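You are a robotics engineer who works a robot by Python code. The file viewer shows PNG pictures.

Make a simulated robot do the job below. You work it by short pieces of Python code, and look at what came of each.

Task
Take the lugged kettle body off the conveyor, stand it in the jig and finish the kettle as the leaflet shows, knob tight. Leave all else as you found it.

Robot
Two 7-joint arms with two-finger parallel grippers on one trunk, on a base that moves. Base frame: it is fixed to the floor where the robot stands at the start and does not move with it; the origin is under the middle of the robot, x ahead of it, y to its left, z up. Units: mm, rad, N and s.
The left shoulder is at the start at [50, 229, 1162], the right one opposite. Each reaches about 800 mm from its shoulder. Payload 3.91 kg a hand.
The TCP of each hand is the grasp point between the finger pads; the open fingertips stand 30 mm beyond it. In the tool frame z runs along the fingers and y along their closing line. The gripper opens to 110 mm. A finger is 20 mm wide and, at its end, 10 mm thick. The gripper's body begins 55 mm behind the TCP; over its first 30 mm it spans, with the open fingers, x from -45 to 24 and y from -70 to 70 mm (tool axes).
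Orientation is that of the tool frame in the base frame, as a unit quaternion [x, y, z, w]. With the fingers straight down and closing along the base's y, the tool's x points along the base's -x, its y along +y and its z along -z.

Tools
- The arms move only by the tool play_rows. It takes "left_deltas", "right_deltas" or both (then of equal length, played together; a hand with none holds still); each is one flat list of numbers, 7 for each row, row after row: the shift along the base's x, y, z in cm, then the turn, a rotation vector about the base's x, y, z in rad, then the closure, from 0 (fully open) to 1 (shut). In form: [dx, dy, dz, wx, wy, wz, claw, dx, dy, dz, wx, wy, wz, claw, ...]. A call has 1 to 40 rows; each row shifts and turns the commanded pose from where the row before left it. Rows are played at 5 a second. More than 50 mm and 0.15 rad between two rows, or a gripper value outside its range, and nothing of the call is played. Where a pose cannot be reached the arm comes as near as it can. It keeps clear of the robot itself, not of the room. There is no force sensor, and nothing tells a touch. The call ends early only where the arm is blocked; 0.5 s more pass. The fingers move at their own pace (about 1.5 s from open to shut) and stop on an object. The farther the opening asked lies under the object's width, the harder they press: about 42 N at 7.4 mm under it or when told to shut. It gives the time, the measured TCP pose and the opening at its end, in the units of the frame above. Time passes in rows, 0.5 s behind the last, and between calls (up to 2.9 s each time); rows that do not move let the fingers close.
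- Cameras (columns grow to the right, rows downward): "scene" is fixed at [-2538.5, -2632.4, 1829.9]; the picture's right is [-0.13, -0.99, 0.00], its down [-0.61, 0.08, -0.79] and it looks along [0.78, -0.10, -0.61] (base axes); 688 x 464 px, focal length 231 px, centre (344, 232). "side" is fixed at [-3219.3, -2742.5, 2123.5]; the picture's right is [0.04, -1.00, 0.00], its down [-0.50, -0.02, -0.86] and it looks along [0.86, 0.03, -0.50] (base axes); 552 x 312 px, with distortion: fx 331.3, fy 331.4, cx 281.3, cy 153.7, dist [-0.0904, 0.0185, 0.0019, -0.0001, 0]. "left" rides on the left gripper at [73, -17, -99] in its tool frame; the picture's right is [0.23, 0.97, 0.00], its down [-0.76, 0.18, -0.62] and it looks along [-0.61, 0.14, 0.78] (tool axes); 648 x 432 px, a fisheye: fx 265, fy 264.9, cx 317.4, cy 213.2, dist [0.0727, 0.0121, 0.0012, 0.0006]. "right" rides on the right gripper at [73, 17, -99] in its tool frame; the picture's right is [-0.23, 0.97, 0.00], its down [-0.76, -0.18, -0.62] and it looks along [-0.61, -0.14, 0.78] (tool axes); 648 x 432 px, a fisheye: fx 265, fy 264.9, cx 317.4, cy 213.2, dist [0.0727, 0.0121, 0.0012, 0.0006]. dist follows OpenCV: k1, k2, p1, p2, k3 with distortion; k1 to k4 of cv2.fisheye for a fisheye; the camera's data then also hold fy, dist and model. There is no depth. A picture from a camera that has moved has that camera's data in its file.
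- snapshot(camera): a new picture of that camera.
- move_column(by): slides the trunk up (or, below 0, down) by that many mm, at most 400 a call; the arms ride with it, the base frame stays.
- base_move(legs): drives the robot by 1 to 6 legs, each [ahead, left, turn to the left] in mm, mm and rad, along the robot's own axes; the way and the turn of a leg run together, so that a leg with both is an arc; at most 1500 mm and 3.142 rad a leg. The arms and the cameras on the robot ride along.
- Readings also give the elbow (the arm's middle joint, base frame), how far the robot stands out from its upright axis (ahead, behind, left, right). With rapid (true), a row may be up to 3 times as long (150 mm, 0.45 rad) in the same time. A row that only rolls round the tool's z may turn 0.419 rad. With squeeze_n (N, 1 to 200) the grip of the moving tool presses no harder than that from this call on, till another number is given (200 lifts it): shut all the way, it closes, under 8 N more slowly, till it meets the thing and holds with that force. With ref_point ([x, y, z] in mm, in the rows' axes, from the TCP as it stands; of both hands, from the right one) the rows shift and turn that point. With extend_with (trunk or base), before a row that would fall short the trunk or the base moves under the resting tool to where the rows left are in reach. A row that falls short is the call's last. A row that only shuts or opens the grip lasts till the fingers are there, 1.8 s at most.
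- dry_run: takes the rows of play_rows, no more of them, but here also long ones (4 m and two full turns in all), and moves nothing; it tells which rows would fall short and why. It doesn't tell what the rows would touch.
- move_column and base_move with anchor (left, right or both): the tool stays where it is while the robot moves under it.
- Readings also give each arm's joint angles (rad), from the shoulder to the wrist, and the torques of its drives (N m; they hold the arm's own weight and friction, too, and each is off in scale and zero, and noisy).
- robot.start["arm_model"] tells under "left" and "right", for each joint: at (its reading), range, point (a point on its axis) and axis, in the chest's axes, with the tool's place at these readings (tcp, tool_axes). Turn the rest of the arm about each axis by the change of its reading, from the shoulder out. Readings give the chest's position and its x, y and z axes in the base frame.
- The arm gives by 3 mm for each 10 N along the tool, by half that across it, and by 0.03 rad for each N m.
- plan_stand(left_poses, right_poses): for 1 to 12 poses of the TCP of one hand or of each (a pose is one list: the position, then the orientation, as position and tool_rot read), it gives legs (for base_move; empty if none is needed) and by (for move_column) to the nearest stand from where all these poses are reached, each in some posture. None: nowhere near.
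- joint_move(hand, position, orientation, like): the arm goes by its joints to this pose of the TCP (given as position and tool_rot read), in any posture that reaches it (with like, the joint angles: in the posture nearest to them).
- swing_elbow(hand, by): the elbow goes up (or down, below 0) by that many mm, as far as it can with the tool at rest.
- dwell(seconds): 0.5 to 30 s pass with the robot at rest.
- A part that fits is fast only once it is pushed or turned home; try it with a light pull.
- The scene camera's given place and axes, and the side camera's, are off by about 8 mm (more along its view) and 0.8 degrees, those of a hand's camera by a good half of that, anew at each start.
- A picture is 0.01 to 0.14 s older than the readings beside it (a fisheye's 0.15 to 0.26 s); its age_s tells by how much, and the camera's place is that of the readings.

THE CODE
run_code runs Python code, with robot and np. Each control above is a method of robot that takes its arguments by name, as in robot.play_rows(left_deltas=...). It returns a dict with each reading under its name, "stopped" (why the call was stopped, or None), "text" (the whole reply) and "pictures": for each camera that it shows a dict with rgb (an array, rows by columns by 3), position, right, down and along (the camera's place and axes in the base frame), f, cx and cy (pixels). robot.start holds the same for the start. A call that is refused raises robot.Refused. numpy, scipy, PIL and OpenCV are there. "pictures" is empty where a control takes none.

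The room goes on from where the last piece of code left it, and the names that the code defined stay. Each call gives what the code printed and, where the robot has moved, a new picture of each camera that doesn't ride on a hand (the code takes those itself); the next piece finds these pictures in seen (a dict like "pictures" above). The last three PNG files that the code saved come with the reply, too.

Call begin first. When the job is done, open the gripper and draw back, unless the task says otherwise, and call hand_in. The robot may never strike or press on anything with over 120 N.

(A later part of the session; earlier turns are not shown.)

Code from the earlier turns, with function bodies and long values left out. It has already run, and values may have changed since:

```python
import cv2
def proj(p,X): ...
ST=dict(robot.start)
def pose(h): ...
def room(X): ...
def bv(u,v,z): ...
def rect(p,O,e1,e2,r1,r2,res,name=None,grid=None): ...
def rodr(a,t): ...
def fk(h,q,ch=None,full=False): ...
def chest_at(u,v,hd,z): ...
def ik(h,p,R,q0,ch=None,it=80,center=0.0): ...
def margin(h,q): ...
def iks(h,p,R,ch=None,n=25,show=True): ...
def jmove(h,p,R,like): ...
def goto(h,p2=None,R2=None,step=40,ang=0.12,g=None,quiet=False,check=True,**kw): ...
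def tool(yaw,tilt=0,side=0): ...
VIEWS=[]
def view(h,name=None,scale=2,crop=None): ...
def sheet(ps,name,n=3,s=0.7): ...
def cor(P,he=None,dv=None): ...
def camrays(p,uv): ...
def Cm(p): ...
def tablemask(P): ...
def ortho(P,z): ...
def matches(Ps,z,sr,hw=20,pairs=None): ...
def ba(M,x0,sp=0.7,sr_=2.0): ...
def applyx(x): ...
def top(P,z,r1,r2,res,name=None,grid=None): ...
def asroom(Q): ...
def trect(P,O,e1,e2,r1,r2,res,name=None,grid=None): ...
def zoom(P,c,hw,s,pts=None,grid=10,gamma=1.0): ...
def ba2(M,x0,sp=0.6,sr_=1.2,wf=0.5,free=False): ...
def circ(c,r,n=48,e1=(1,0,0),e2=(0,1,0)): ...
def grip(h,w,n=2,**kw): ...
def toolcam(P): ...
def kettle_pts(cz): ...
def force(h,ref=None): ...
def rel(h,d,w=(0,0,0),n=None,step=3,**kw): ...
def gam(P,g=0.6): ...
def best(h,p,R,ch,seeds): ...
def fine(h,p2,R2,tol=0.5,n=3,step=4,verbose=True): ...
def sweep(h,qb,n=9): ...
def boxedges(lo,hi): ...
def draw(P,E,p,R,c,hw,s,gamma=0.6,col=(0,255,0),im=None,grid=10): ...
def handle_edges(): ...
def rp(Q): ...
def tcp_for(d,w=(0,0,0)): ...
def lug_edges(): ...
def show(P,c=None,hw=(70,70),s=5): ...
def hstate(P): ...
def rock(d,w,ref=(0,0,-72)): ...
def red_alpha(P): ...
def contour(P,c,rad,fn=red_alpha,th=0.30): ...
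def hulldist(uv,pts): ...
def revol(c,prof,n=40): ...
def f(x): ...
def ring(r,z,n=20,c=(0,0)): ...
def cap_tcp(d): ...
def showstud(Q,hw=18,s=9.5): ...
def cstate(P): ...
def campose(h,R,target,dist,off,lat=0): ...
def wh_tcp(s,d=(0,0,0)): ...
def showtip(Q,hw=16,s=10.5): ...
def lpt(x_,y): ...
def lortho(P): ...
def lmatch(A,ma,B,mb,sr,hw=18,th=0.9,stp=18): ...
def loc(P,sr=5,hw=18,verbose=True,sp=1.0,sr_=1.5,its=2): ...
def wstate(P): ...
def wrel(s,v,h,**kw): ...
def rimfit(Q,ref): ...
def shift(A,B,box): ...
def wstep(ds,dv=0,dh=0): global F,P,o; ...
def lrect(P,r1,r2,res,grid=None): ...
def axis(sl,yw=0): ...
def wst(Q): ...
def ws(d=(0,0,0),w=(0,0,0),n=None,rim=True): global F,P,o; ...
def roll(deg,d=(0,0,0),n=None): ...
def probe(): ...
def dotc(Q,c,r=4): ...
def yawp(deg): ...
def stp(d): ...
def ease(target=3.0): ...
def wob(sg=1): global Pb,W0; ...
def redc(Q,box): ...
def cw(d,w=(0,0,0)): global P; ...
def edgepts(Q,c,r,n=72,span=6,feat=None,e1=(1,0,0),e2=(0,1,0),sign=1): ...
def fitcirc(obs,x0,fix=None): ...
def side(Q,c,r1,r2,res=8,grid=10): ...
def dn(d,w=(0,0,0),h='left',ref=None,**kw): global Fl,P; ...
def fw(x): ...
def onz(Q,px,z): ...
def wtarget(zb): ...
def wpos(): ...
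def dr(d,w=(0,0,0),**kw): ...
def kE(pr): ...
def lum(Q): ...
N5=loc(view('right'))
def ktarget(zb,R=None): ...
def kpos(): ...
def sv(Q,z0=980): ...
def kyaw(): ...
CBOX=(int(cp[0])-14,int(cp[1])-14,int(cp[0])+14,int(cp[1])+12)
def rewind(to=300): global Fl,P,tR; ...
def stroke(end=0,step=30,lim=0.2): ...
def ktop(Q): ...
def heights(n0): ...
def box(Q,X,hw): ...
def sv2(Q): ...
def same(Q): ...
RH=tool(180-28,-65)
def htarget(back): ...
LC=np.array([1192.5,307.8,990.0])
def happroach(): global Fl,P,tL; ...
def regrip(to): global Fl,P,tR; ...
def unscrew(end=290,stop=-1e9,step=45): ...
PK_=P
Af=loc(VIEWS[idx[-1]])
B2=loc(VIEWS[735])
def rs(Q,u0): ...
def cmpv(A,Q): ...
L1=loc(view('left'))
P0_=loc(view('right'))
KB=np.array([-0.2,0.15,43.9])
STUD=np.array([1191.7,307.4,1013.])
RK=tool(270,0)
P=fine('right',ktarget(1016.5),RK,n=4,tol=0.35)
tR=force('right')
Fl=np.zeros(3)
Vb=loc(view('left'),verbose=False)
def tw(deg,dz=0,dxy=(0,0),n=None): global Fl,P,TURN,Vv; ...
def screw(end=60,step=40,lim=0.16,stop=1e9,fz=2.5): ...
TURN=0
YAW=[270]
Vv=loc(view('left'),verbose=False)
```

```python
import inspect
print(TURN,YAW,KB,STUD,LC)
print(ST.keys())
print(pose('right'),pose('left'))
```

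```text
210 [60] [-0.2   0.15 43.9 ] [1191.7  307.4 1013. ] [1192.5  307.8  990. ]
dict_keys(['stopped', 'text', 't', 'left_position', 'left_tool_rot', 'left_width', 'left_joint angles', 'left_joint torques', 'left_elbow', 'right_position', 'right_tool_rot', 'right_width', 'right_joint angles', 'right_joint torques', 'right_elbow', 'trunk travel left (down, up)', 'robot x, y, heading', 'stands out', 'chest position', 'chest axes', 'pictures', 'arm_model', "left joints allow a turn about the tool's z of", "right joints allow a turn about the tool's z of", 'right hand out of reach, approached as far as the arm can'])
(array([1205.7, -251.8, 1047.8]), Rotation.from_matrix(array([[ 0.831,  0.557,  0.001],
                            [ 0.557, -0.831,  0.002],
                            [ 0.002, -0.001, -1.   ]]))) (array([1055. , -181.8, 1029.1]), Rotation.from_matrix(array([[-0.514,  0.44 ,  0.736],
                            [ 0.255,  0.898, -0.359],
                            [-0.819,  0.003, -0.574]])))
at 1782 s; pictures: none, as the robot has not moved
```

```python
def regrip(to):
    global P,tR,Fl
    grip('right',46,2)
    rel('right',(0,0,0),(0,0,np.radians(to-YAW[0])),n=int(np.ceil(abs(to-YAW[0])/16)));YAW[0]=to
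    zk=1004.3-TURN/360
    P=fine('right',ktarget(zk,tool(to,0)),tool(to,0),n=2,tol=0.4,verbose=False)
    tR=force('right');print('before grip',np.round(kpos(),1),'q',np.round(ST['right_joint angles'],2))
    grip('right',0,2,squeeze_n=6);grip('right',0,2,squeeze_n=200)
    Fl=force('right',tR);print('F',Fl,'w',ST['right_width'])
regrip(300)
screw()
Q=view('left');Qr=view('right')
sheet([Q['rgb'],Qr['rgb']],'a.png',2,1.4)
```

```text
right width 46.1
before grip [1191.8  306.9 1003.6] q [ 1.8   0.45 -1.54  1.66 -1.36  1.68 -2.44]
right width 29.1
right width 28.5
F [ 1.  -0.5 -0.2] w 28.5
turn 250 yaw -100 knob [1191.2  307.2 1003.4] F [ 0.4 -0.8  4.7] t7 0.09 cap px [1.   0.17]
turn 290 yaw -140 knob [1191.4  307.6 1002.9] F [-1.5 -1.5  4.4] t7 0.09 cap px [1.17 0.5 ]
turn 330 yaw 180 knob [1190.9  307.8 1002.9] F [ 1.3 -1.8  2.8] t7 0.07 cap px [1.   0.33]
turn 370 yaw 140 knob [1191.6  308.1 1003.4] F [ 0.1 -0.7  2.8] t7 0.09 cap px [0.17 0.33]
turn 410 yaw 100 knob [1192.5  307.9 1003.2] F [ 0.2 -0.5  3.9] t7 0.10 cap px [-0.17  0.33]
turn 450 yaw 60 knob [1192.7  307.7 1002.9] F [-0.  -3.8  3. ] t7 0.07 cap px [0.33 0.17]
at 1809 s; pictures: scene, side, a.png.png
```

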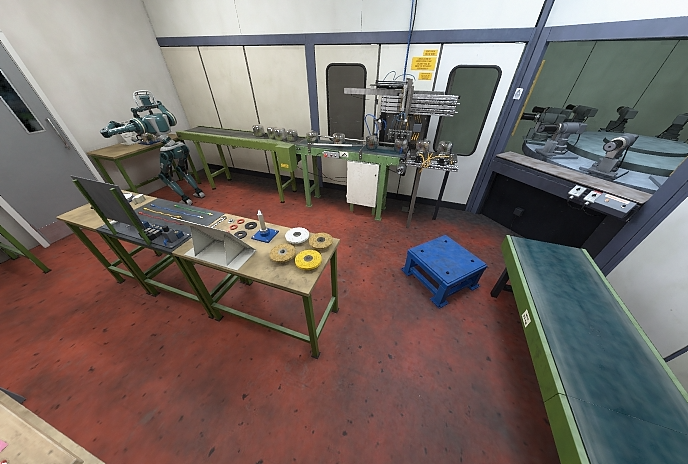

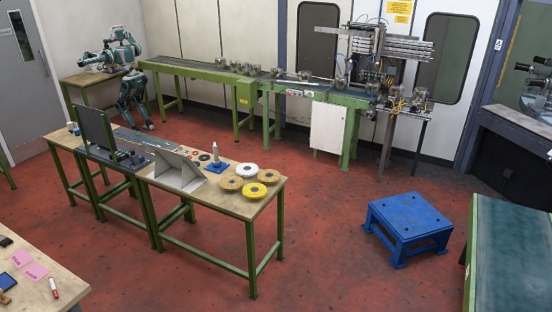

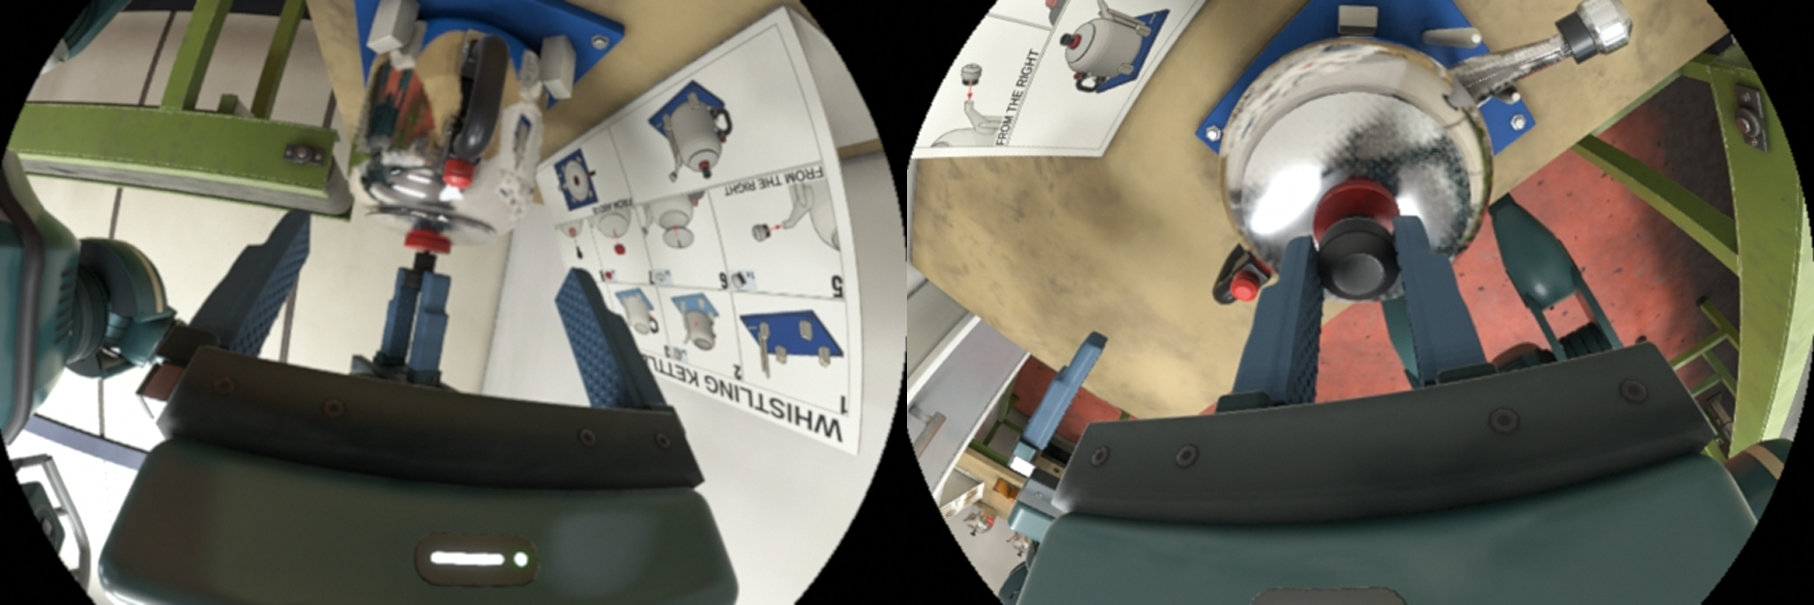

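```python
for i in range(3):
    regrip(300)
    if screw(): break
Q=view('left');Qr=view('right')
sheet([Q['rgb'],Qr['rgb']],'a.png',2,1.4)
```

```text
right width 46.3
before grip [1191.5  307.9 1003.1] q [ 1.81  0.45 -1.54  1.66 -1.35  1.67 -2.44]
right width 29.1
right width 28.4
F [-0.2 -0.4 -0.2] w 28.4
turn 490 yaw -100 knob [1191.7  308.1 1002.8] F [0.1 0.3 0.6] t7 0.09 cap px [0.83 0.5 ]
turn 530 yaw -140 knob [1192.5  308.5 1002.2] F [-0.6 -1.8 -0.6] t7 0.08 cap px [1.5  0.67]
turn 570 yaw 180 knob [1192.5  308.2 1002.3] F [ 0.5 -1.6  2.2] t7 0.09 cap px [2.   0.83]
turn 610 yaw 140 knob [1192.6  308.3 1002.8] F [ 0.9 -1.4  3.3] t7 0.09 cap px [1.67 0.67]
turn 650 yaw 100 knob [1192.7  307.9 1002.6] F [ 0.3 -2.1  3.5] t7 0.08 cap px [1.33 0.5 ]
turn 690 yaw 60 knob [1192.8  307.4 1002.3] F [ 0.1 -3.2  0.2] t7 0.10 cap px [1.33 0.67]
right width 46.6
before grip [1191.6  307.1 1002.2] q [ 1.79  0.45 -1.53  1.67 -1.37  1.68 -2.44]
right width 29.4
right width 28.1
F [ 0.2  1.  -0.1] w 28.1
turn 730 yaw -100 knob [1192.1  306.7 1001.8] F [-1.   2.2  0.1] t7 0.09 cap px [0.   0.83]
turn 770 yaw -140 knob [1192.3  307.2 1001.2] F [-3.2  1.7  2.1] t7 0.09 cap px [0.5  1.33]
turn 810 yaw -180 knob [1191.7  307.2 1001.3] F [-2.1  0.9  2.2] t7 0.10 cap px [0.   1.33]
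turn 850 yaw 140 knob [1192.1  307.7 1002.2] F [-3.2  0.1  0.9] t7 0.10 cap px [-0.83  1.83]
turn 890 yaw 100 knob [1192.2  307.3 1001.9] F [-2.   1.3  2.8] t7 0.09 cap px [-1.83  0.5 ]
turn 930 yaw 60 knob [1192.9  306.5 1001.5] F [-1.3 -1.9  1. ] t7 0.09 cap px [-3.    0.17]
right width 46.3
before grip [1192.6  307.3 1003. ] q [ 1.8   0.45 -1.54  1.66 -1.35  1.68 -2.44]
right width 29.2
right width 28.6
F [-2.1 -0.5  0.1] w 28.6
turn 970 yaw -100 knob [1192.   307.7 1002.6] F [0.4 0.2 2.6] t7 0.09 cap px [2.33 1.  ]
turn 1010 yaw -140 knob [1193.4  308.5 1002.1] F [-3.2  1.   0.4] t7 0.07 cap px [3.17 2.5 ]
turn 1050 yaw 180 knob [1192.9  308.5 1002.1] F [-0.7  0.3  4.1] t7 0.08 cap px [3. 2.]
turn 1090 yaw 140 knob [1192.9  308.6 1003. ] F [-1.1  0.2  3.7] t7 0.09 cap px [1.   1.83]
turn 1130 yaw 100 knob [1193.4  308.7 1002.6] F [-1.   0.9  4.2] t7 0.09 cap px [1.   1.33]
turn 1170 yaw 60 knob [1193.3  308.2 1002.2] F [-0.9 -2.1  4.6] t7 0.08 cap px [0.67 1.  ]
at 1887 s; pictures: scene, side, a.png.png
```

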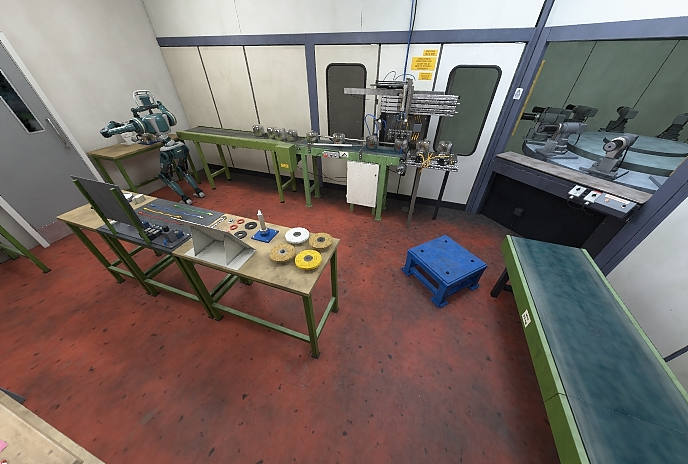

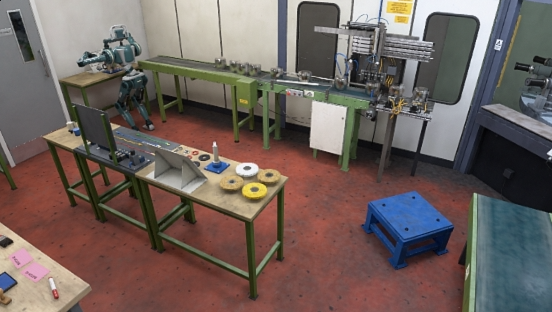

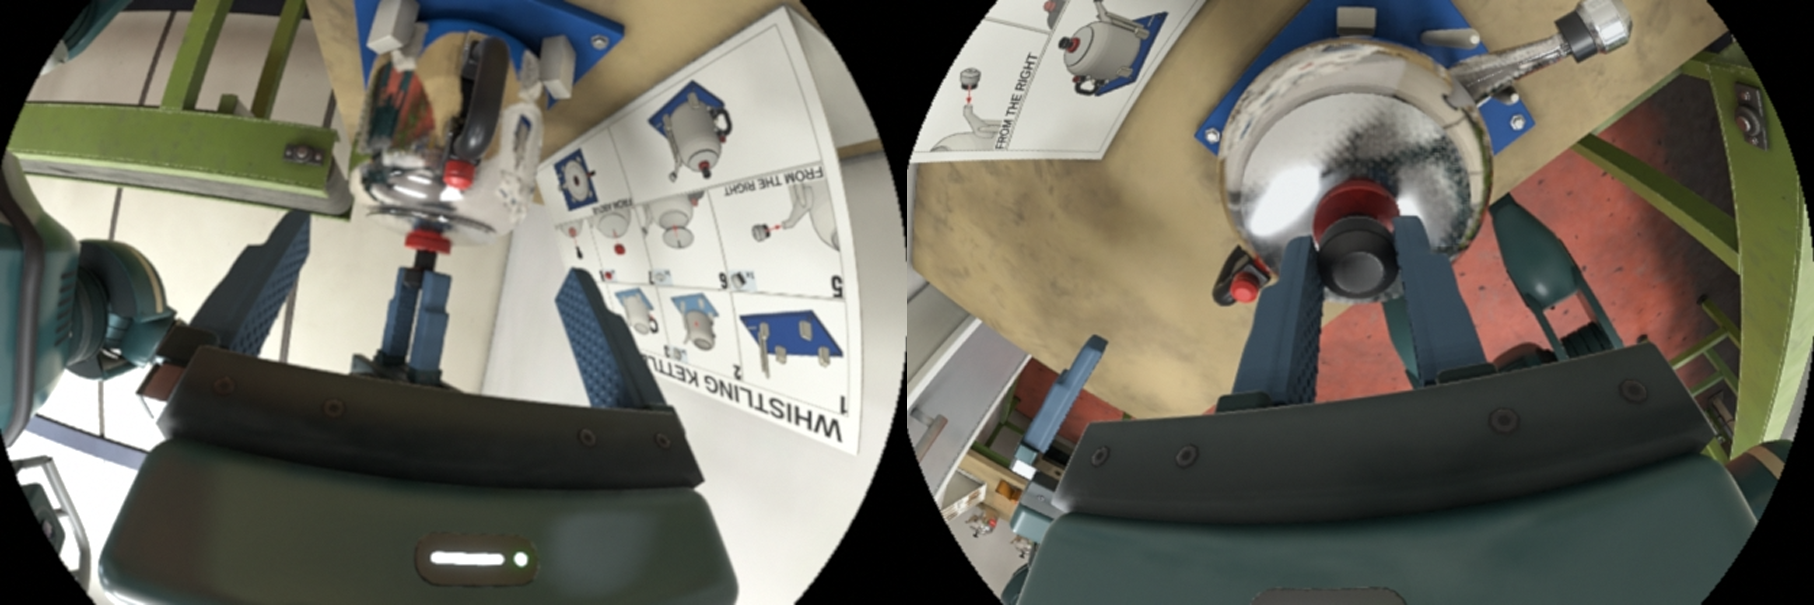

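```python
regrip(280)
screw(step=20,lim=0.135,stop=1390)
Q=view('left');Qr=view('right')
sheet([Q['rgb'],Qr['rgb']],'a.png',2,1.4)
```

```text
right width 46.4
before grip [1191.8  307.5 1001.1] q [ 1.81  0.44 -1.55  1.66 -1.35  1.67 -2.09]
right width 29.4
right width 28.4
F [0.9 0.6 0.5] w 28.4
turn 1190 yaw -100 knob [1192.1  307.6 1000.8] F [ 0.8 -0.2  0.1] t7 0.10 cap px [1.33 0.67]
turn 1210 yaw -120 knob [1192.1  307.7 1000.5] F [-0.3 -0.4  2.7] t7 0.10 cap px [1.67 0.67]
turn 1230 yaw -140 knob [1192.4  308.  1000.3] F [-2.2 -0.4  1. ] t7 0.08 cap px [1.83 0.83]
turn 1250 yaw -160 knob [1192.4  308.3 1000.2] F [-1.2 -0.8  2.6] t7 0.11 cap px [2. 1.]
turn 1270 yaw 180 knob [1191.9  307.8 1000.3] F [-0.  -0.7  3.3] t7 0.10 cap px [1.67 0.83]
turn 1290 yaw 160 knob [1191.9  308.  1000.2] F [-1.4  0.5  3.3] t7 0.09 cap px [0.5 1. ]
turn 1310 yaw 140 knob [1191.9  308.3 1000.8] F [-0.7  0.9  3. ] t7 0.09 cap px [0.67 0.67]
turn 1330 yaw 120 knob [1192.2  308.2 1000.8] F [ 0.2 -0.1  5.1] t7 0.10 cap px [0.5 0.5]
turn 1350 yaw 100 knob [1192.2  307.6 1000.9] F [-0.   0.1  3.4] t7 0.11 cap px [-0.5  0.5]
turn 1370 yaw 80 knob [1192.8  307.5 1000.6] F [-0.3 -0.1  3.6] t7 0.13 cap px [-0.33  0.5 ]
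turn 1390 yaw 60 knob [1192.7  307.3 1000.4] F [-0.2 -0.8  3.6] t7 0.14 cap px [-0.33  0.5 ]
TORQUE UP
at 1920 s; pictures: scene, side, a.png.png
```

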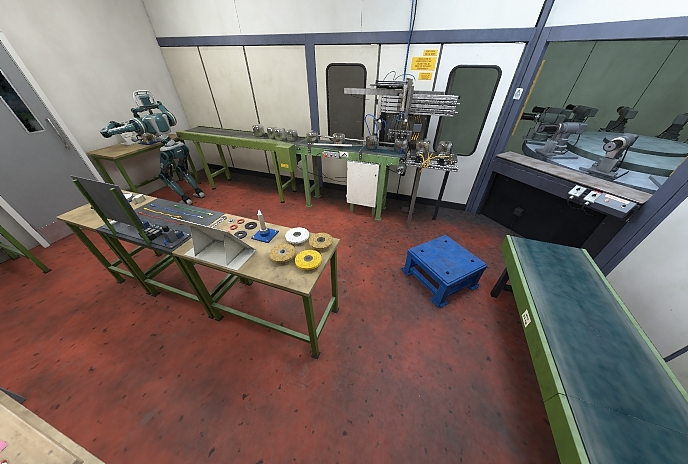

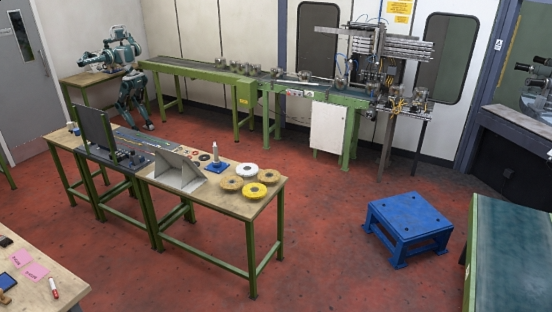

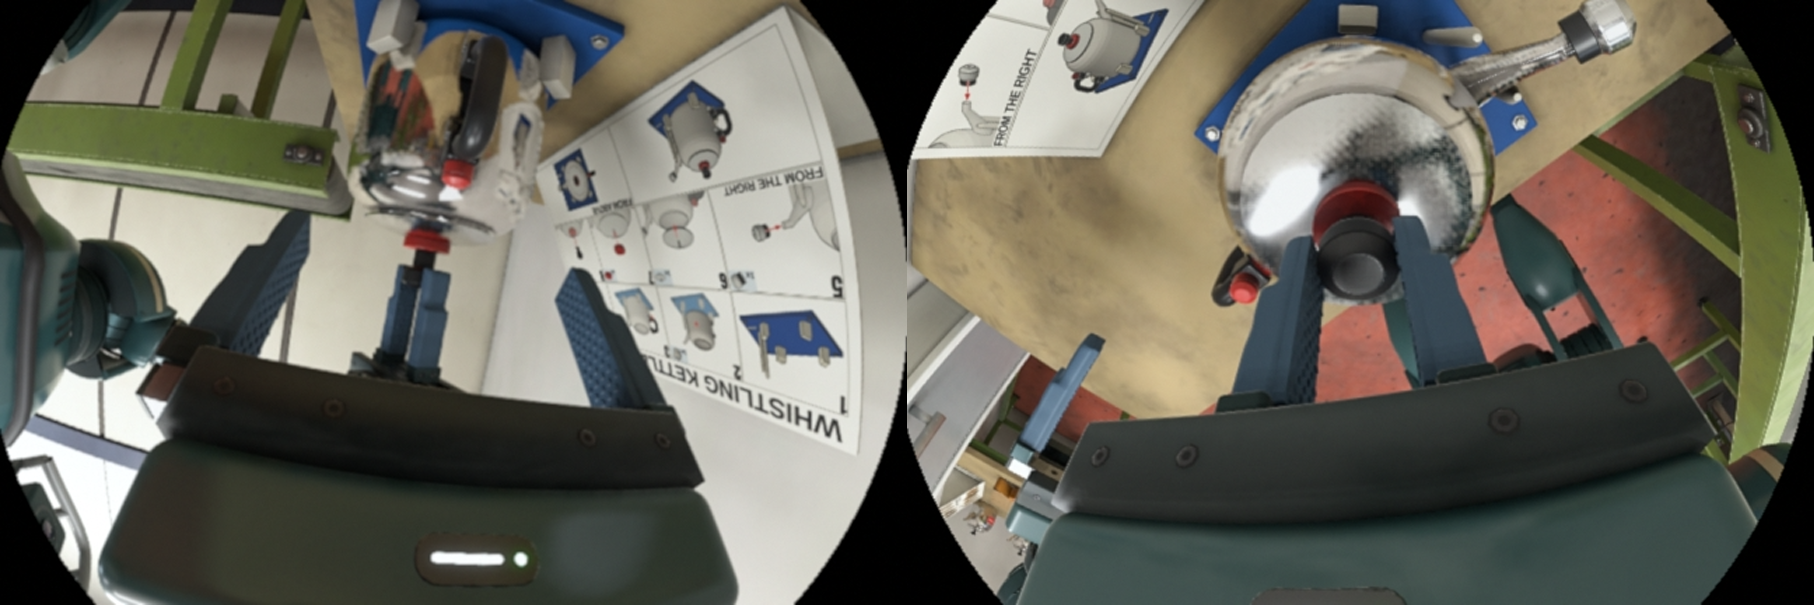

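```python
grip('right',46,2)
rel('right',(0,0,45),step=10)
rel('right',(0,0,50),step=15)
Q=view('left');C0=Q
print('vs latched',cmpv(B2,Q));print('vs dropped',cmpv(Af,Q))
Qr=view('right');P=loc(Qr)
sheet([Q['rgb'],Qr['rgb']],'a.png',2,1.4)
```

```text
right width 46.7
vs latched {'lidedgeR': (-4.0, 4.0, 0.86), 'lidedgeL': (1.0, 4.0, 0.81), 'neckhl': (1.1, 4.0, 0.63), 'cap': (0.1, 4.0, 0.49), 'bow': (-4.0, 4.0, 0.37), 'shoulderR': (-0.8, 4.0, 0.83)}
vs dropped {'lidedgeR': (-4.0, 4.0, 0.72), 'lidedgeL': (1.6, 4.0, 0.73), 'neckhl': (3.2, 4.0, 0.6), 'cap': (0.0, 4.0, 0.52), 'bow': (-4.0, 4.0, 0.36), 'shoulderR': (-0.8, 4.0, 0.83)}
loc n 47 35 res 0.15 dv [-0.392 -0.686  0.231 -0.479  0.476  1.912] sd [0.345 0.484 0.266] TCP [1192.983  307.207 1138.504]
at 1925 s; pictures: scene, side, a.png.png
```

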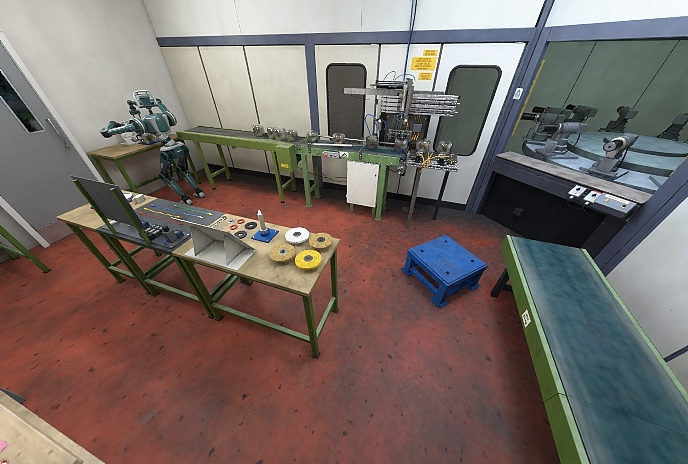

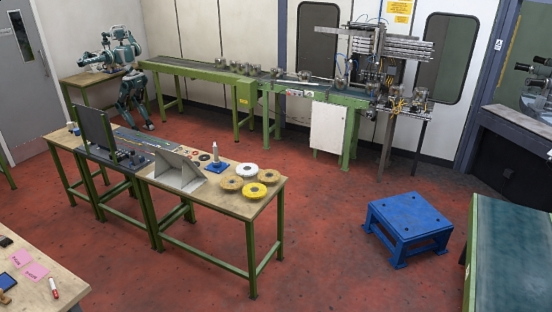

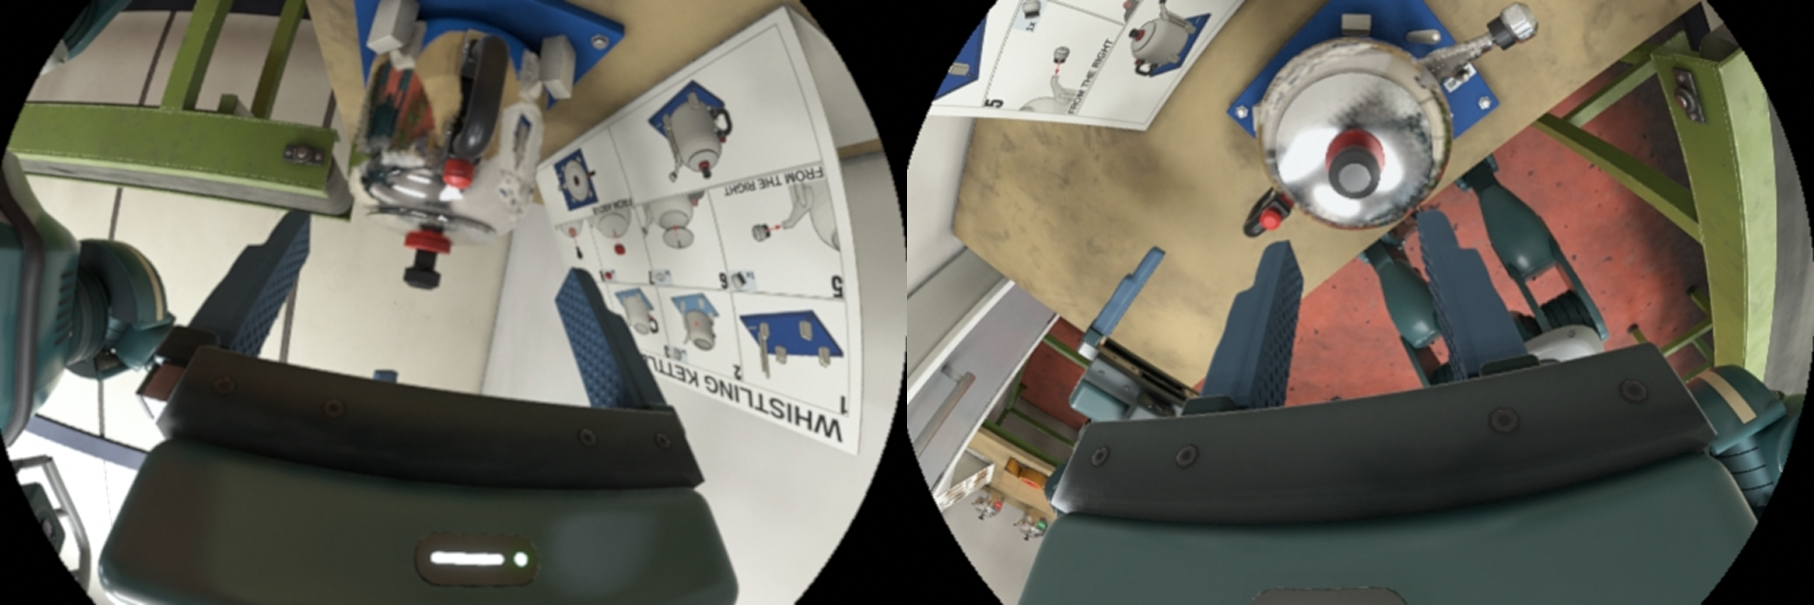

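```python
C0=loc(C0)
print('vs latched',cmpv(B2,C0));print('vs dropped',cmpv(Af,C0))
PR=P
sheet([rect(C0,(1191,307.8,0),(0,-1,0),(0,0,1),(-70,70),(940,1045),5),rect(B2,(1191,307.8,0),(0,-1,0),(0,0,1),(-70,70),(940,1045),5)],'a.png',2,1)
```

```text
loc n 0 96 res 0.15 dv [-0.308 -0.627 -1.911 -1.995  1.096  0.227] sd [0.36  0.315 0.344] TCP [1027.596  303.112 1028.312]
vs latched {'lidedgeR': (-0.1, -1.1, 0.98), 'lidedgeL': (-0.2, -0.6, 0.98), 'neckhl': (0.3, -0.3, 0.96), 'cap': (1.0, -0.3, 0.98), 'bow': (1.2, -0.1, 0.99), 'shoulderR': (0.2, -0.2, 0.99)}
vs dropped {'lidedgeR': (0.4, -0.3, 0.99), 'lidedgeL': (-0.3, -0.1, 0.96), 'neckhl': (0.6, -0.1, 0.95), 'cap': (0.8, -0.2, 0.99), 'bow': (1.1, 0.0, 0.99), 'shoulderR': (0.1, 0.0, 0.99)}
at 1925 s; pictures: a.png.png
```

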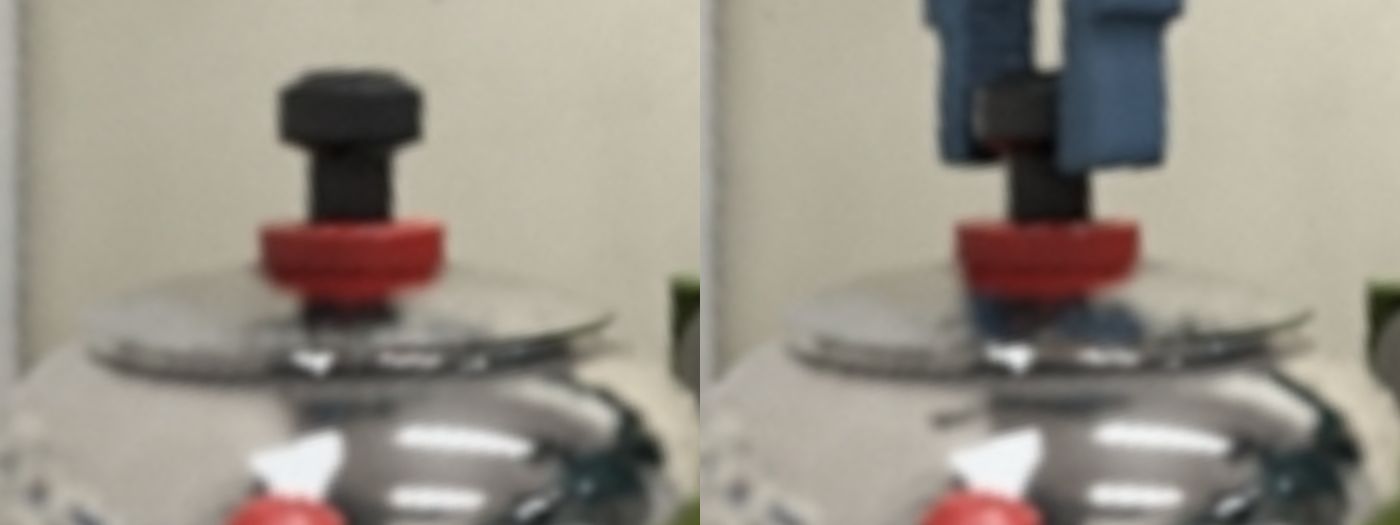

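```python
print(len(VIEWS))
idx=[i for i,Q in enumerate(VIEWS) if Q['hand']=='left' and np.linalg.norm(Q['tcp'][0]-VIEWS[-2]['tcp'][0])<12]
print(idx)
print([k for k in VIEWS[-2].keys()])
for nm in ['B2','Af','Vb']:
    X=globals()[nm]
    print(nm,[i for i,Q in enumerate(VIEWS) if Q['rgb'] is X['rgb']])
```

```text
1102
[460, 466, 475, 490, 538, 553, 559, 573, 575, 577, 579, 581, 583, 585, 587, 589, 591, 593, 594, 599, 601, 603, 605, 607, 609, 611, 613, 615, 617, 618, 623, 625, 627, 629, 631, 633, 635, 637, 642, 644, 646, 648, 650, 652, 654, 656, 657, 662, 664, 666, 668, 670, 672, 674, 676, 678, 680, 682, 684, 686, 688, 690, 692, 693, 698, 700, 702, 704, 706, 708, 710, 711, 713, 715, 717, 719, 721, 723, 725, 727, 729, 731, 733, 735, 737, 739, 741, 743, 745, 747, 749, 751, 753, 755, 758, 939, 940, 941, 975, 981, 996, 998, 1000, 1002, 1004, 1006, 1008, 1009, 1014, 1016, 1018, 1020, 1022, 1024, 1025, 1031, 1033, 1035, 1037, 1039, 1041, 1046, 1048, 1050, 1052, 1054, 1056, 1061, 1063, 1065, 1067, 1069, 1071, 1072, 1077, 1079, 1081, 1083, 1085, 1087, 1089, 1091, 1093, 1095, 1097, 1098, 1100]
['position', 'right', 'down', 'along', 'f', 'cx', 'cy', 'fy', 'dist', 'model', 'age_s', 'rgb', 'tcp', 'hand', 'q', 'chest', 'w', 'base']
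B2 [735]
Af [758]
Vb [996]
at 1925 s; pictures: none, as the robot has not moved
```

```python
def lidh(i):
    Q=loc(VIEWS[i],verbose=False);o=cmpv(B2,Q)
    body=np.mean([o['cap'][1],o['bow'][1],o['shoulderR'][1]])
    print(i,'R %.1f L %.1f'%(o['lidedgeR'][1]-body,o['lidedgeL'][1]-body),'body %.1f'%body,{k:(v[0],v[1],round(float(v[2]),2)) for k,v in o.items() if k in('lidedgeR','lidedgeL','neckhl')})
for i in [460,466,475,490,538,553,559,573,593,617,656,692,710,725,735,737,739,741,745,755,758,939,940,941,975,981,996,1008,1024,1041,1056,1071,1072,1087,1097,1098,1100]:
    try: lidh(i)
    except Exception as e: print(i,e)
```

```text
460 R 0.3 L -0.5 body -0.9 {'lidedgeR': (-1.1, -0.6, 0.99), 'lidedgeL': (2.0, -1.4, 0.85), 'neckhl': (-1.2, -0.6, 0.91)}
466 R 0.6 L -0.3 body -1.0 {'lidedgeR': (-0.7, -0.4, 0.99), 'lidedgeL': (1.2, -1.3, 0.9), 'neckhl': (-0.6, -0.8, 0.94)}
475 R 0.6 L -0.2 body -1.0 {'lidedgeR': (-0.8, -0.4, 0.99), 'lidedgeL': (1.2, -1.2, 0.9), 'neckhl': (-0.6, -0.8, 0.94)}
490 R 0.4 L -0.8 body -1.2 {'lidedgeR': (-0.6, -0.8, 0.98), 'lidedgeL': (1.8, -2.0, 0.88), 'neckhl': (-0.6, -0.9, 0.93)}
538 R 0.3 L 0.0 body -1.0 {'lidedgeR': (-0.6, -0.7, 0.98), 'lidedgeL': (-2.7, -1.0, 0.92), 'neckhl': (-0.9, -0.7, 0.92)}
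553 R 0.8 L 0.3 body -1.1 {'lidedgeR': (0.1, -0.3, 0.96), 'lidedgeL': (-3.2, -0.8, 0.88), 'neckhl': (-1.1, -0.7, 0.97)}
559 R 1.5 L 0.4 body -1.2 {'lidedgeR': (1.4, 0.3, 0.94), 'lidedgeL': (-3.1, -0.8, 0.88), 'neckhl': (-1.1, -0.7, 0.96)}
573 R 1.5 L -0.3 body -0.7 {'lidedgeR': (1.7, 0.8, 0.94), 'lidedgeL': (-0.8, -1.0, 0.96), 'neckhl': (-0.9, -0.3, 0.94)}
593 R 0.3 L 0.5 body -1.0 {'lidedgeR': (-0.9, -0.7, 0.97), 'lidedgeL': (-2.1, -0.5, 0.91), 'neckhl': (-0.6, -0.4, 0.95)}
617 R 0.2 L -0.0 body -0.7 {'lidedgeR': (0.1, -0.5, 0.98), 'lidedgeL': (-3.0, -0.7, 0.88), 'neckhl': (-4.0, -0.2, 0.72)}
656 R 0.1 L -0.3 body -0.3 {'lidedgeR': (1.3, -0.2, 0.98), 'lidedgeL': (1.4, -0.6, 0.96), 'neckhl': (0.4, 0.0, 0.92)}
692 R -0.2 L 0.3 body -0.2 {'lidedgeR': (0.6, -0.4, 0.97), 'lidedgeL': (-0.7, 0.1, 0.91), 'neckhl': (0.4, 0.0, 0.95)}
710 R -0.1 L -0.1 body -0.1 {'lidedgeR': (-0.1, -0.2, 0.99), 'lidedgeL': (0.8, -0.2, 0.94), 'neckhl': (-4.0, -0.4, 0.7)}
725 R -0.1 L -0.0 body -0.1 {'lidedgeR': (-0.2, -0.2, 0.99), 'lidedgeL': (0.7, -0.1, 0.96), 'neckhl': (0.0, -0.4, 0.88)}
735 R 0.0 L 0.0 body 0.0 {'lidedgeR': (0.0, 0.0, 1.0), 'lidedgeL': (0.0, 0.0, 1.0), 'neckhl': (0.0, 0.0, 1.0)}
737 R -0.0 L 0.1 body 0.0 {'lidedgeR': (0.1, 0.0, 1.0), 'lidedgeL': (0.1, 0.1, 1.0), 'neckhl': (0.1, 0.0, 0.98)}
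739 R -1.0 L -0.7 body -0.0 {'lidedgeR': (-0.5, -1.0, 0.98), 'lidedgeL': (3.3, -0.7, 0.92), 'neckhl': (-0.1, -0.1, 0.96)}
741 R -0.8 L -0.4 body -0.0 {'lidedgeR': (-0.4, -0.8, 0.99), 'lidedgeL': (0.9, -0.4, 0.95), 'neckhl': (0.0, -0.2, 0.95)}
745 R -0.7 L -0.5 body -0.1 {'lidedgeR': (0.1, -0.8, 0.98), 'lidedgeL': (1.0, -0.6, 0.93), 'neckhl': (-0.1, -0.2, 0.96)}
755 R -0.5 L -0.5 body -0.3 {'lidedgeR': (0.3, -0.8, 0.97), 'lidedgeL': (1.4, -0.8, 0.9), 'neckhl': (-4.0, -0.4, 0.77)}
758 R -0.8 L -0.6 body -0.1 {'lidedgeR': (-0.5, -0.9, 0.98), 'lidedgeL': (0.2, -0.7, 0.94), 'neckhl': (-0.5, -0.1, 0.91)}
939 R -0.4 L -1.0 body -0.1 {'lidedgeR': (0.4, -0.5, 0.98), 'lidedgeL': (0.8, -1.1, 0.95), 'neckhl': (0.4, -0.2, 0.93)}
940 R -0.2 L -1.4 body 0.1 {'lidedgeR': (1.5, -0.1, 0.98), 'lidedgeL': (3.7, -1.3, 0.87), 'neckhl': (0.4, -0.2, 0.92)}
941 R -0.4 L -1.3 body -0.1 {'lidedgeR': (0.6, -0.5, 0.96), 'lidedgeL': (-2.8, -1.4, 0.9), 'neckhl': (0.5, -0.3, 0.92)}
975 R -0.5 L -0.8 body -0.2 {'lidedgeR': (0.5, -0.7, 0.99), 'lidedgeL': (0.6, -1.0, 0.98), 'neckhl': (0.3, -0.3, 0.97)}
981 R -0.5 L -0.7 body -0.1 {'lidedgeR': (0.7, -0.6, 0.99), 'lidedgeL': (0.4, -0.8, 0.97), 'neckhl': (0.2, -0.2, 0.96)}
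996 R -0.3 L -0.7 body -0.2 {'lidedgeR': (1.3, -0.5, 0.97), 'lidedgeL': (0.5, -0.9, 0.96), 'neckhl': (0.2, -0.3, 0.93)}
1008 R -0.6 L -0.5 body -0.4 {'lidedgeR': (0.5, -1.0, 0.97), 'lidedgeL': (0.7, -0.9, 0.97), 'neckhl': (0.3, -0.3, 0.96)}
1024 R -1.0 L -0.7 body -0.2 {'lidedgeR': (-0.1, -1.2, 0.98), 'lidedgeL': (0.0, -0.9, 0.97), 'neckhl': (0.0, -0.3, 0.96)}
1041 R -1.0 L -1.0 body -0.1 {'lidedgeR': (-0.5, -1.1, 0.99), 'lidedgeL': (-0.4, -1.1, 0.97), 'neckhl': (-0.5, -0.3, 0.94)}
1056 R -0.7 L -1.0 body 0.1 {'lidedgeR': (1.8, -0.6, 0.98), 'lidedgeL': (4.0, -0.9, 0.85), 'neckhl': (1.0, 0.3, 0.93)}
1071 R -1.1 L -0.7 body 0.2 {'lidedgeR': (-0.2, -0.9, 0.99), 'lidedgeL': (-0.5, -0.5, 0.95), 'neckhl': (-0.2, 0.1, 0.94)}
1072 R -1.1 L -0.7 body 0.2 {'lidedgeR': (-0.2, -0.9, 0.99), 'lidedgeL': (-0.3, -0.5, 0.96), 'neckhl': (-0.2, 0.1, 0.94)}
1087 R -0.9 L -0.7 body 0.2 {'lidedgeR': (0.3, -0.7, 0.99), 'lidedgeL': (0.1, -0.5, 0.98), 'neckhl': (0.5, -0.1, 0.92)}
1097 R -1.0 L -0.5 body -0.1 {'lidedgeR': (0.1, -1.1, 0.97), 'lidedgeL': (0.3, -0.6, 0.98), 'neckhl': (0.1, 0.0, 0.92)}
1098 R -1.0 L -0.5 body -0.1 {'lidedgeR': (0.1, -1.1, 0.98), 'lidedgeL': (0.3, -0.6, 0.98), 'neckhl': (0.1, 0.0, 0.92)}
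1100 R -0.9 L -0.4 body -0.2 {'lidedgeR': (-0.1, -1.1, 0.98), 'lidedgeL': (-0.2, -0.6, 0.98), 'neckhl': (0.3, -0.3, 0.96)}
at 1925 s; pictures: none, as the robot has not moved
```

```python
im=top(PR,983,(1130,1255),(245,370),6,None,10)
c=(1192.3,307.5)
cv2.circle(im,(int((c[0]-1130)*6),int((370-c[1])*6)),int(52.3*6),(0,255,0),1)
im2=top(PR,1031,(1130,1255),(245,370),6,None,10)
cv2.circle(im2,(int((c[0]-1130)*6),int((370-c[1])*6)),int(9*6),(0,255,0),1)
sheet([im,im2],'a',2,1)
```

```text
at 1925 s; pictures: a.png
```

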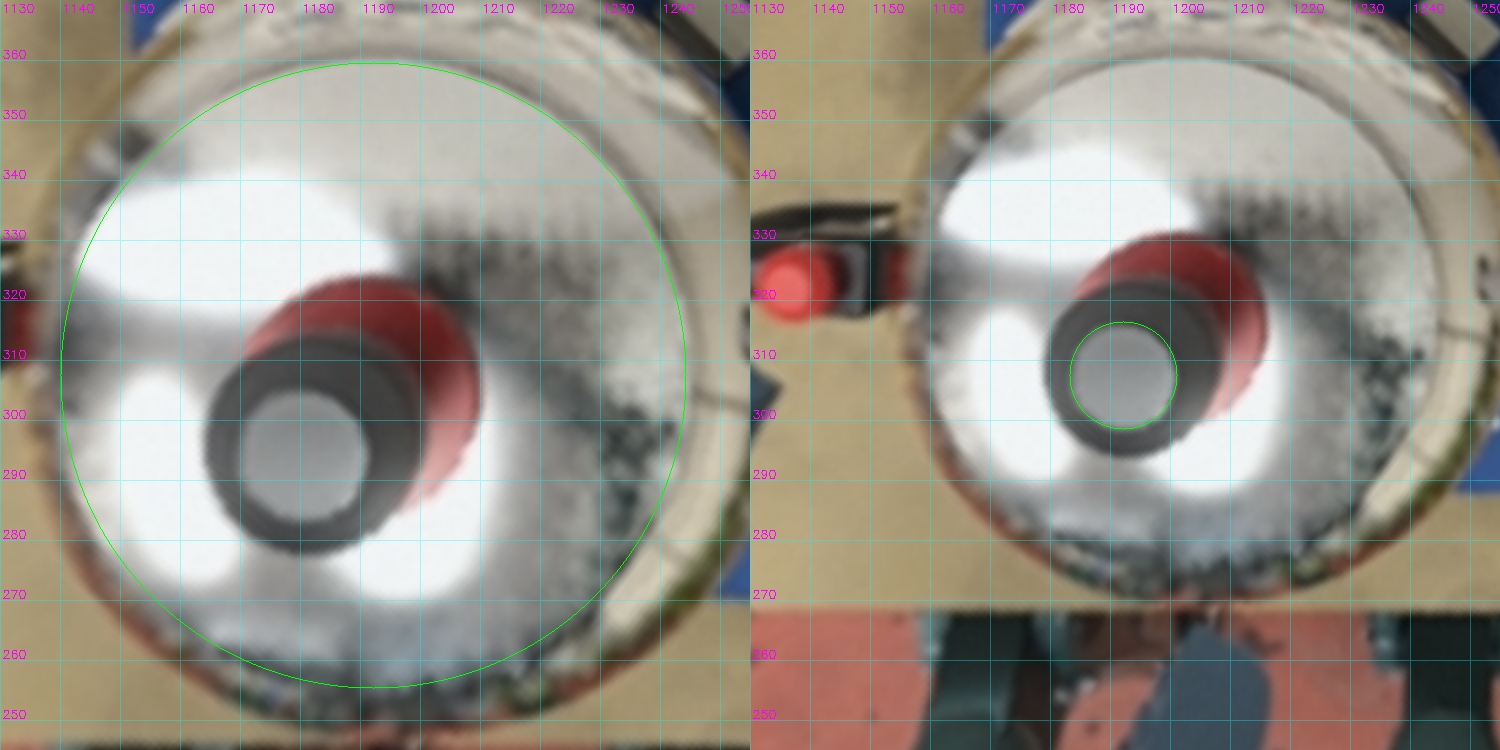

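```python
LC=np.array([1192.4,307.4,990.0])
goto('right',bv(1205,307.4,1138),tool(20,0),step=10,ang=0.12)
PF=loc(view('right'));print(room(PF['position']))
im=top(PF,915,(1230,1350),(260,360),7,None,10)
sheet([im],'a',1,1)
sheet([PF],'b',1,2)
```

```text
right room [1203.227  306.324 1138.8  ] err [-1.773 -1.076  0.8  ] rot err 0.002 w 46.7 q [ 2.29  0.38 -1.94  1.53 -0.91  1.55  2.23]
loc n 28 156 res 0.17 dv [-0.109  0.353 -0.427 -2.011  0.518  1.021] sd [0.322 0.306 0.266] TCP [1203.131  306.549 1139.672]
[1275.024  317.823 1231.552]
at 1927 s; pictures: scene, side, a.png, b.png
```

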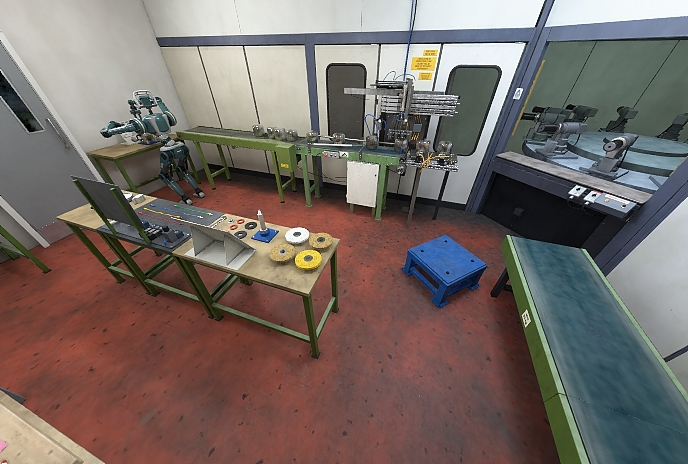

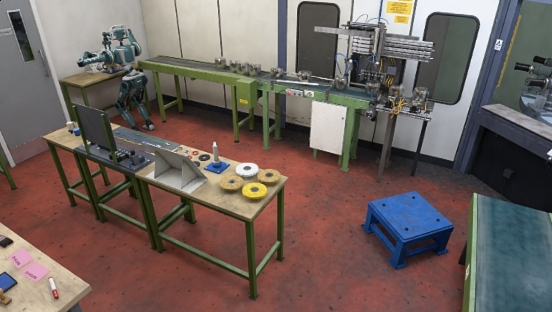

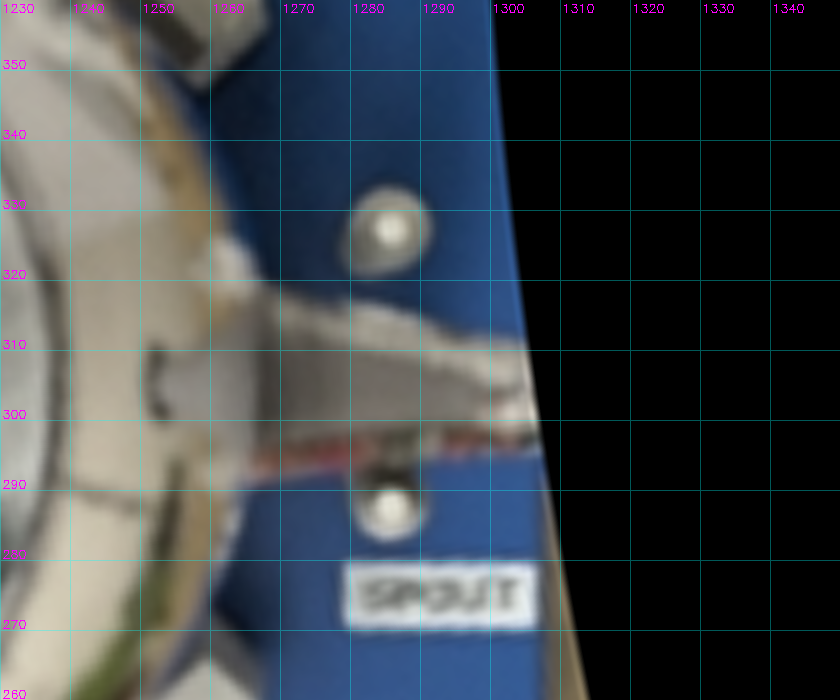

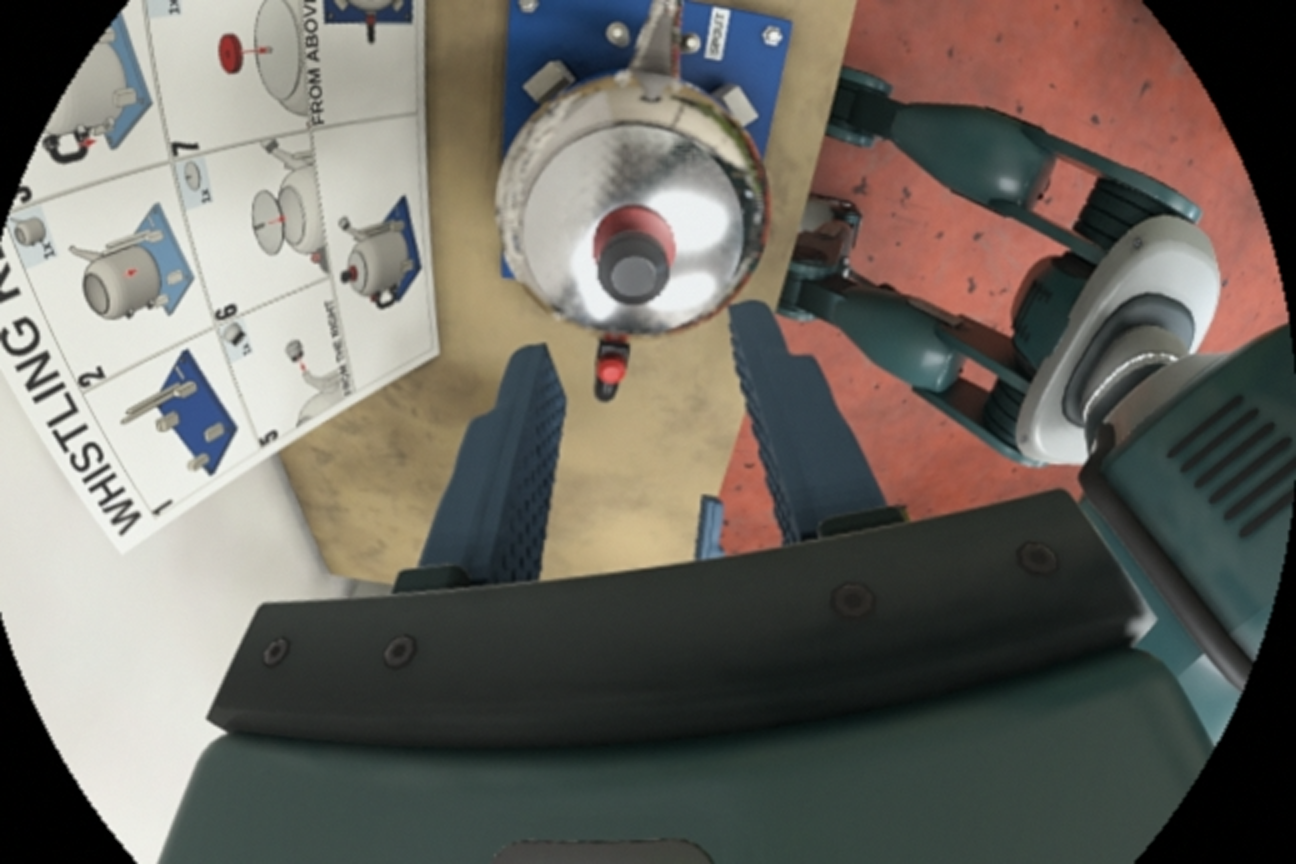

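```python
goto('right',bv(1192,307.4,1138),tool(60,0),step=10,ang=0.12)
goto('left',htarget(110),RH,step=10,ang=0.08)
goto('left',htarget(60),RH,step=8)
P=fine('left',htarget(40),RH)
Qr=view('right')
sheet([P,Qr],'a',2,1.4)
```

```text
right room [1192.769  307.848 1138.8  ] err [0.769 0.448 0.8  ] rot err 0.006 w 46.7 q [ 2.19  0.38 -1.81  1.5  -1.    1.62  1.59]
left room [1086.98   361.199 1046.   ] err [ 0.21  -2.365  0.214] rot err 0.011 w 109.9 q [ 1.36  0.44 -1.2   1.13 -0.73  1.52  1.77]
left room [1127.232  342.274 1026.7  ] err [ 0.45  -0.016  2.045] rot err 0.007 w 109.9 q [ 1.33  0.41 -1.23  1.23 -0.78  1.39  1.82]
  fine [1128.52   343.013 1025.015] d [14.266 -9.233 -8.813] w [-2.957 -2.853 -5.535] dv [ 0.2 -0.5 -0.7 -0.9  0.1 -0.1]
  fine [1142.131  333.275 1015.963] d [0.655 0.505 0.239] w [ 1.937 -2.518  1.024] dv [ 0.4 -1.2 -0.5 -0.9  0.1 -0.6]
  fine [1142.11   333.227 1016.082] d [0.677 0.553 0.121] w [ 1.817 -2.458  1.118] dv [ 0.3 -1.2 -0.4 -0.9  0.1 -0.6]
  fine [1143.404  334.412 1015.785] d [-0.618 -0.632  0.417] w [-2.26   6.951  0.886] dv [ 0.3 -0.8  0.2 -0.7 -0.2 -0.3]
at 1937 s; pictures: scene, side, a.png
```

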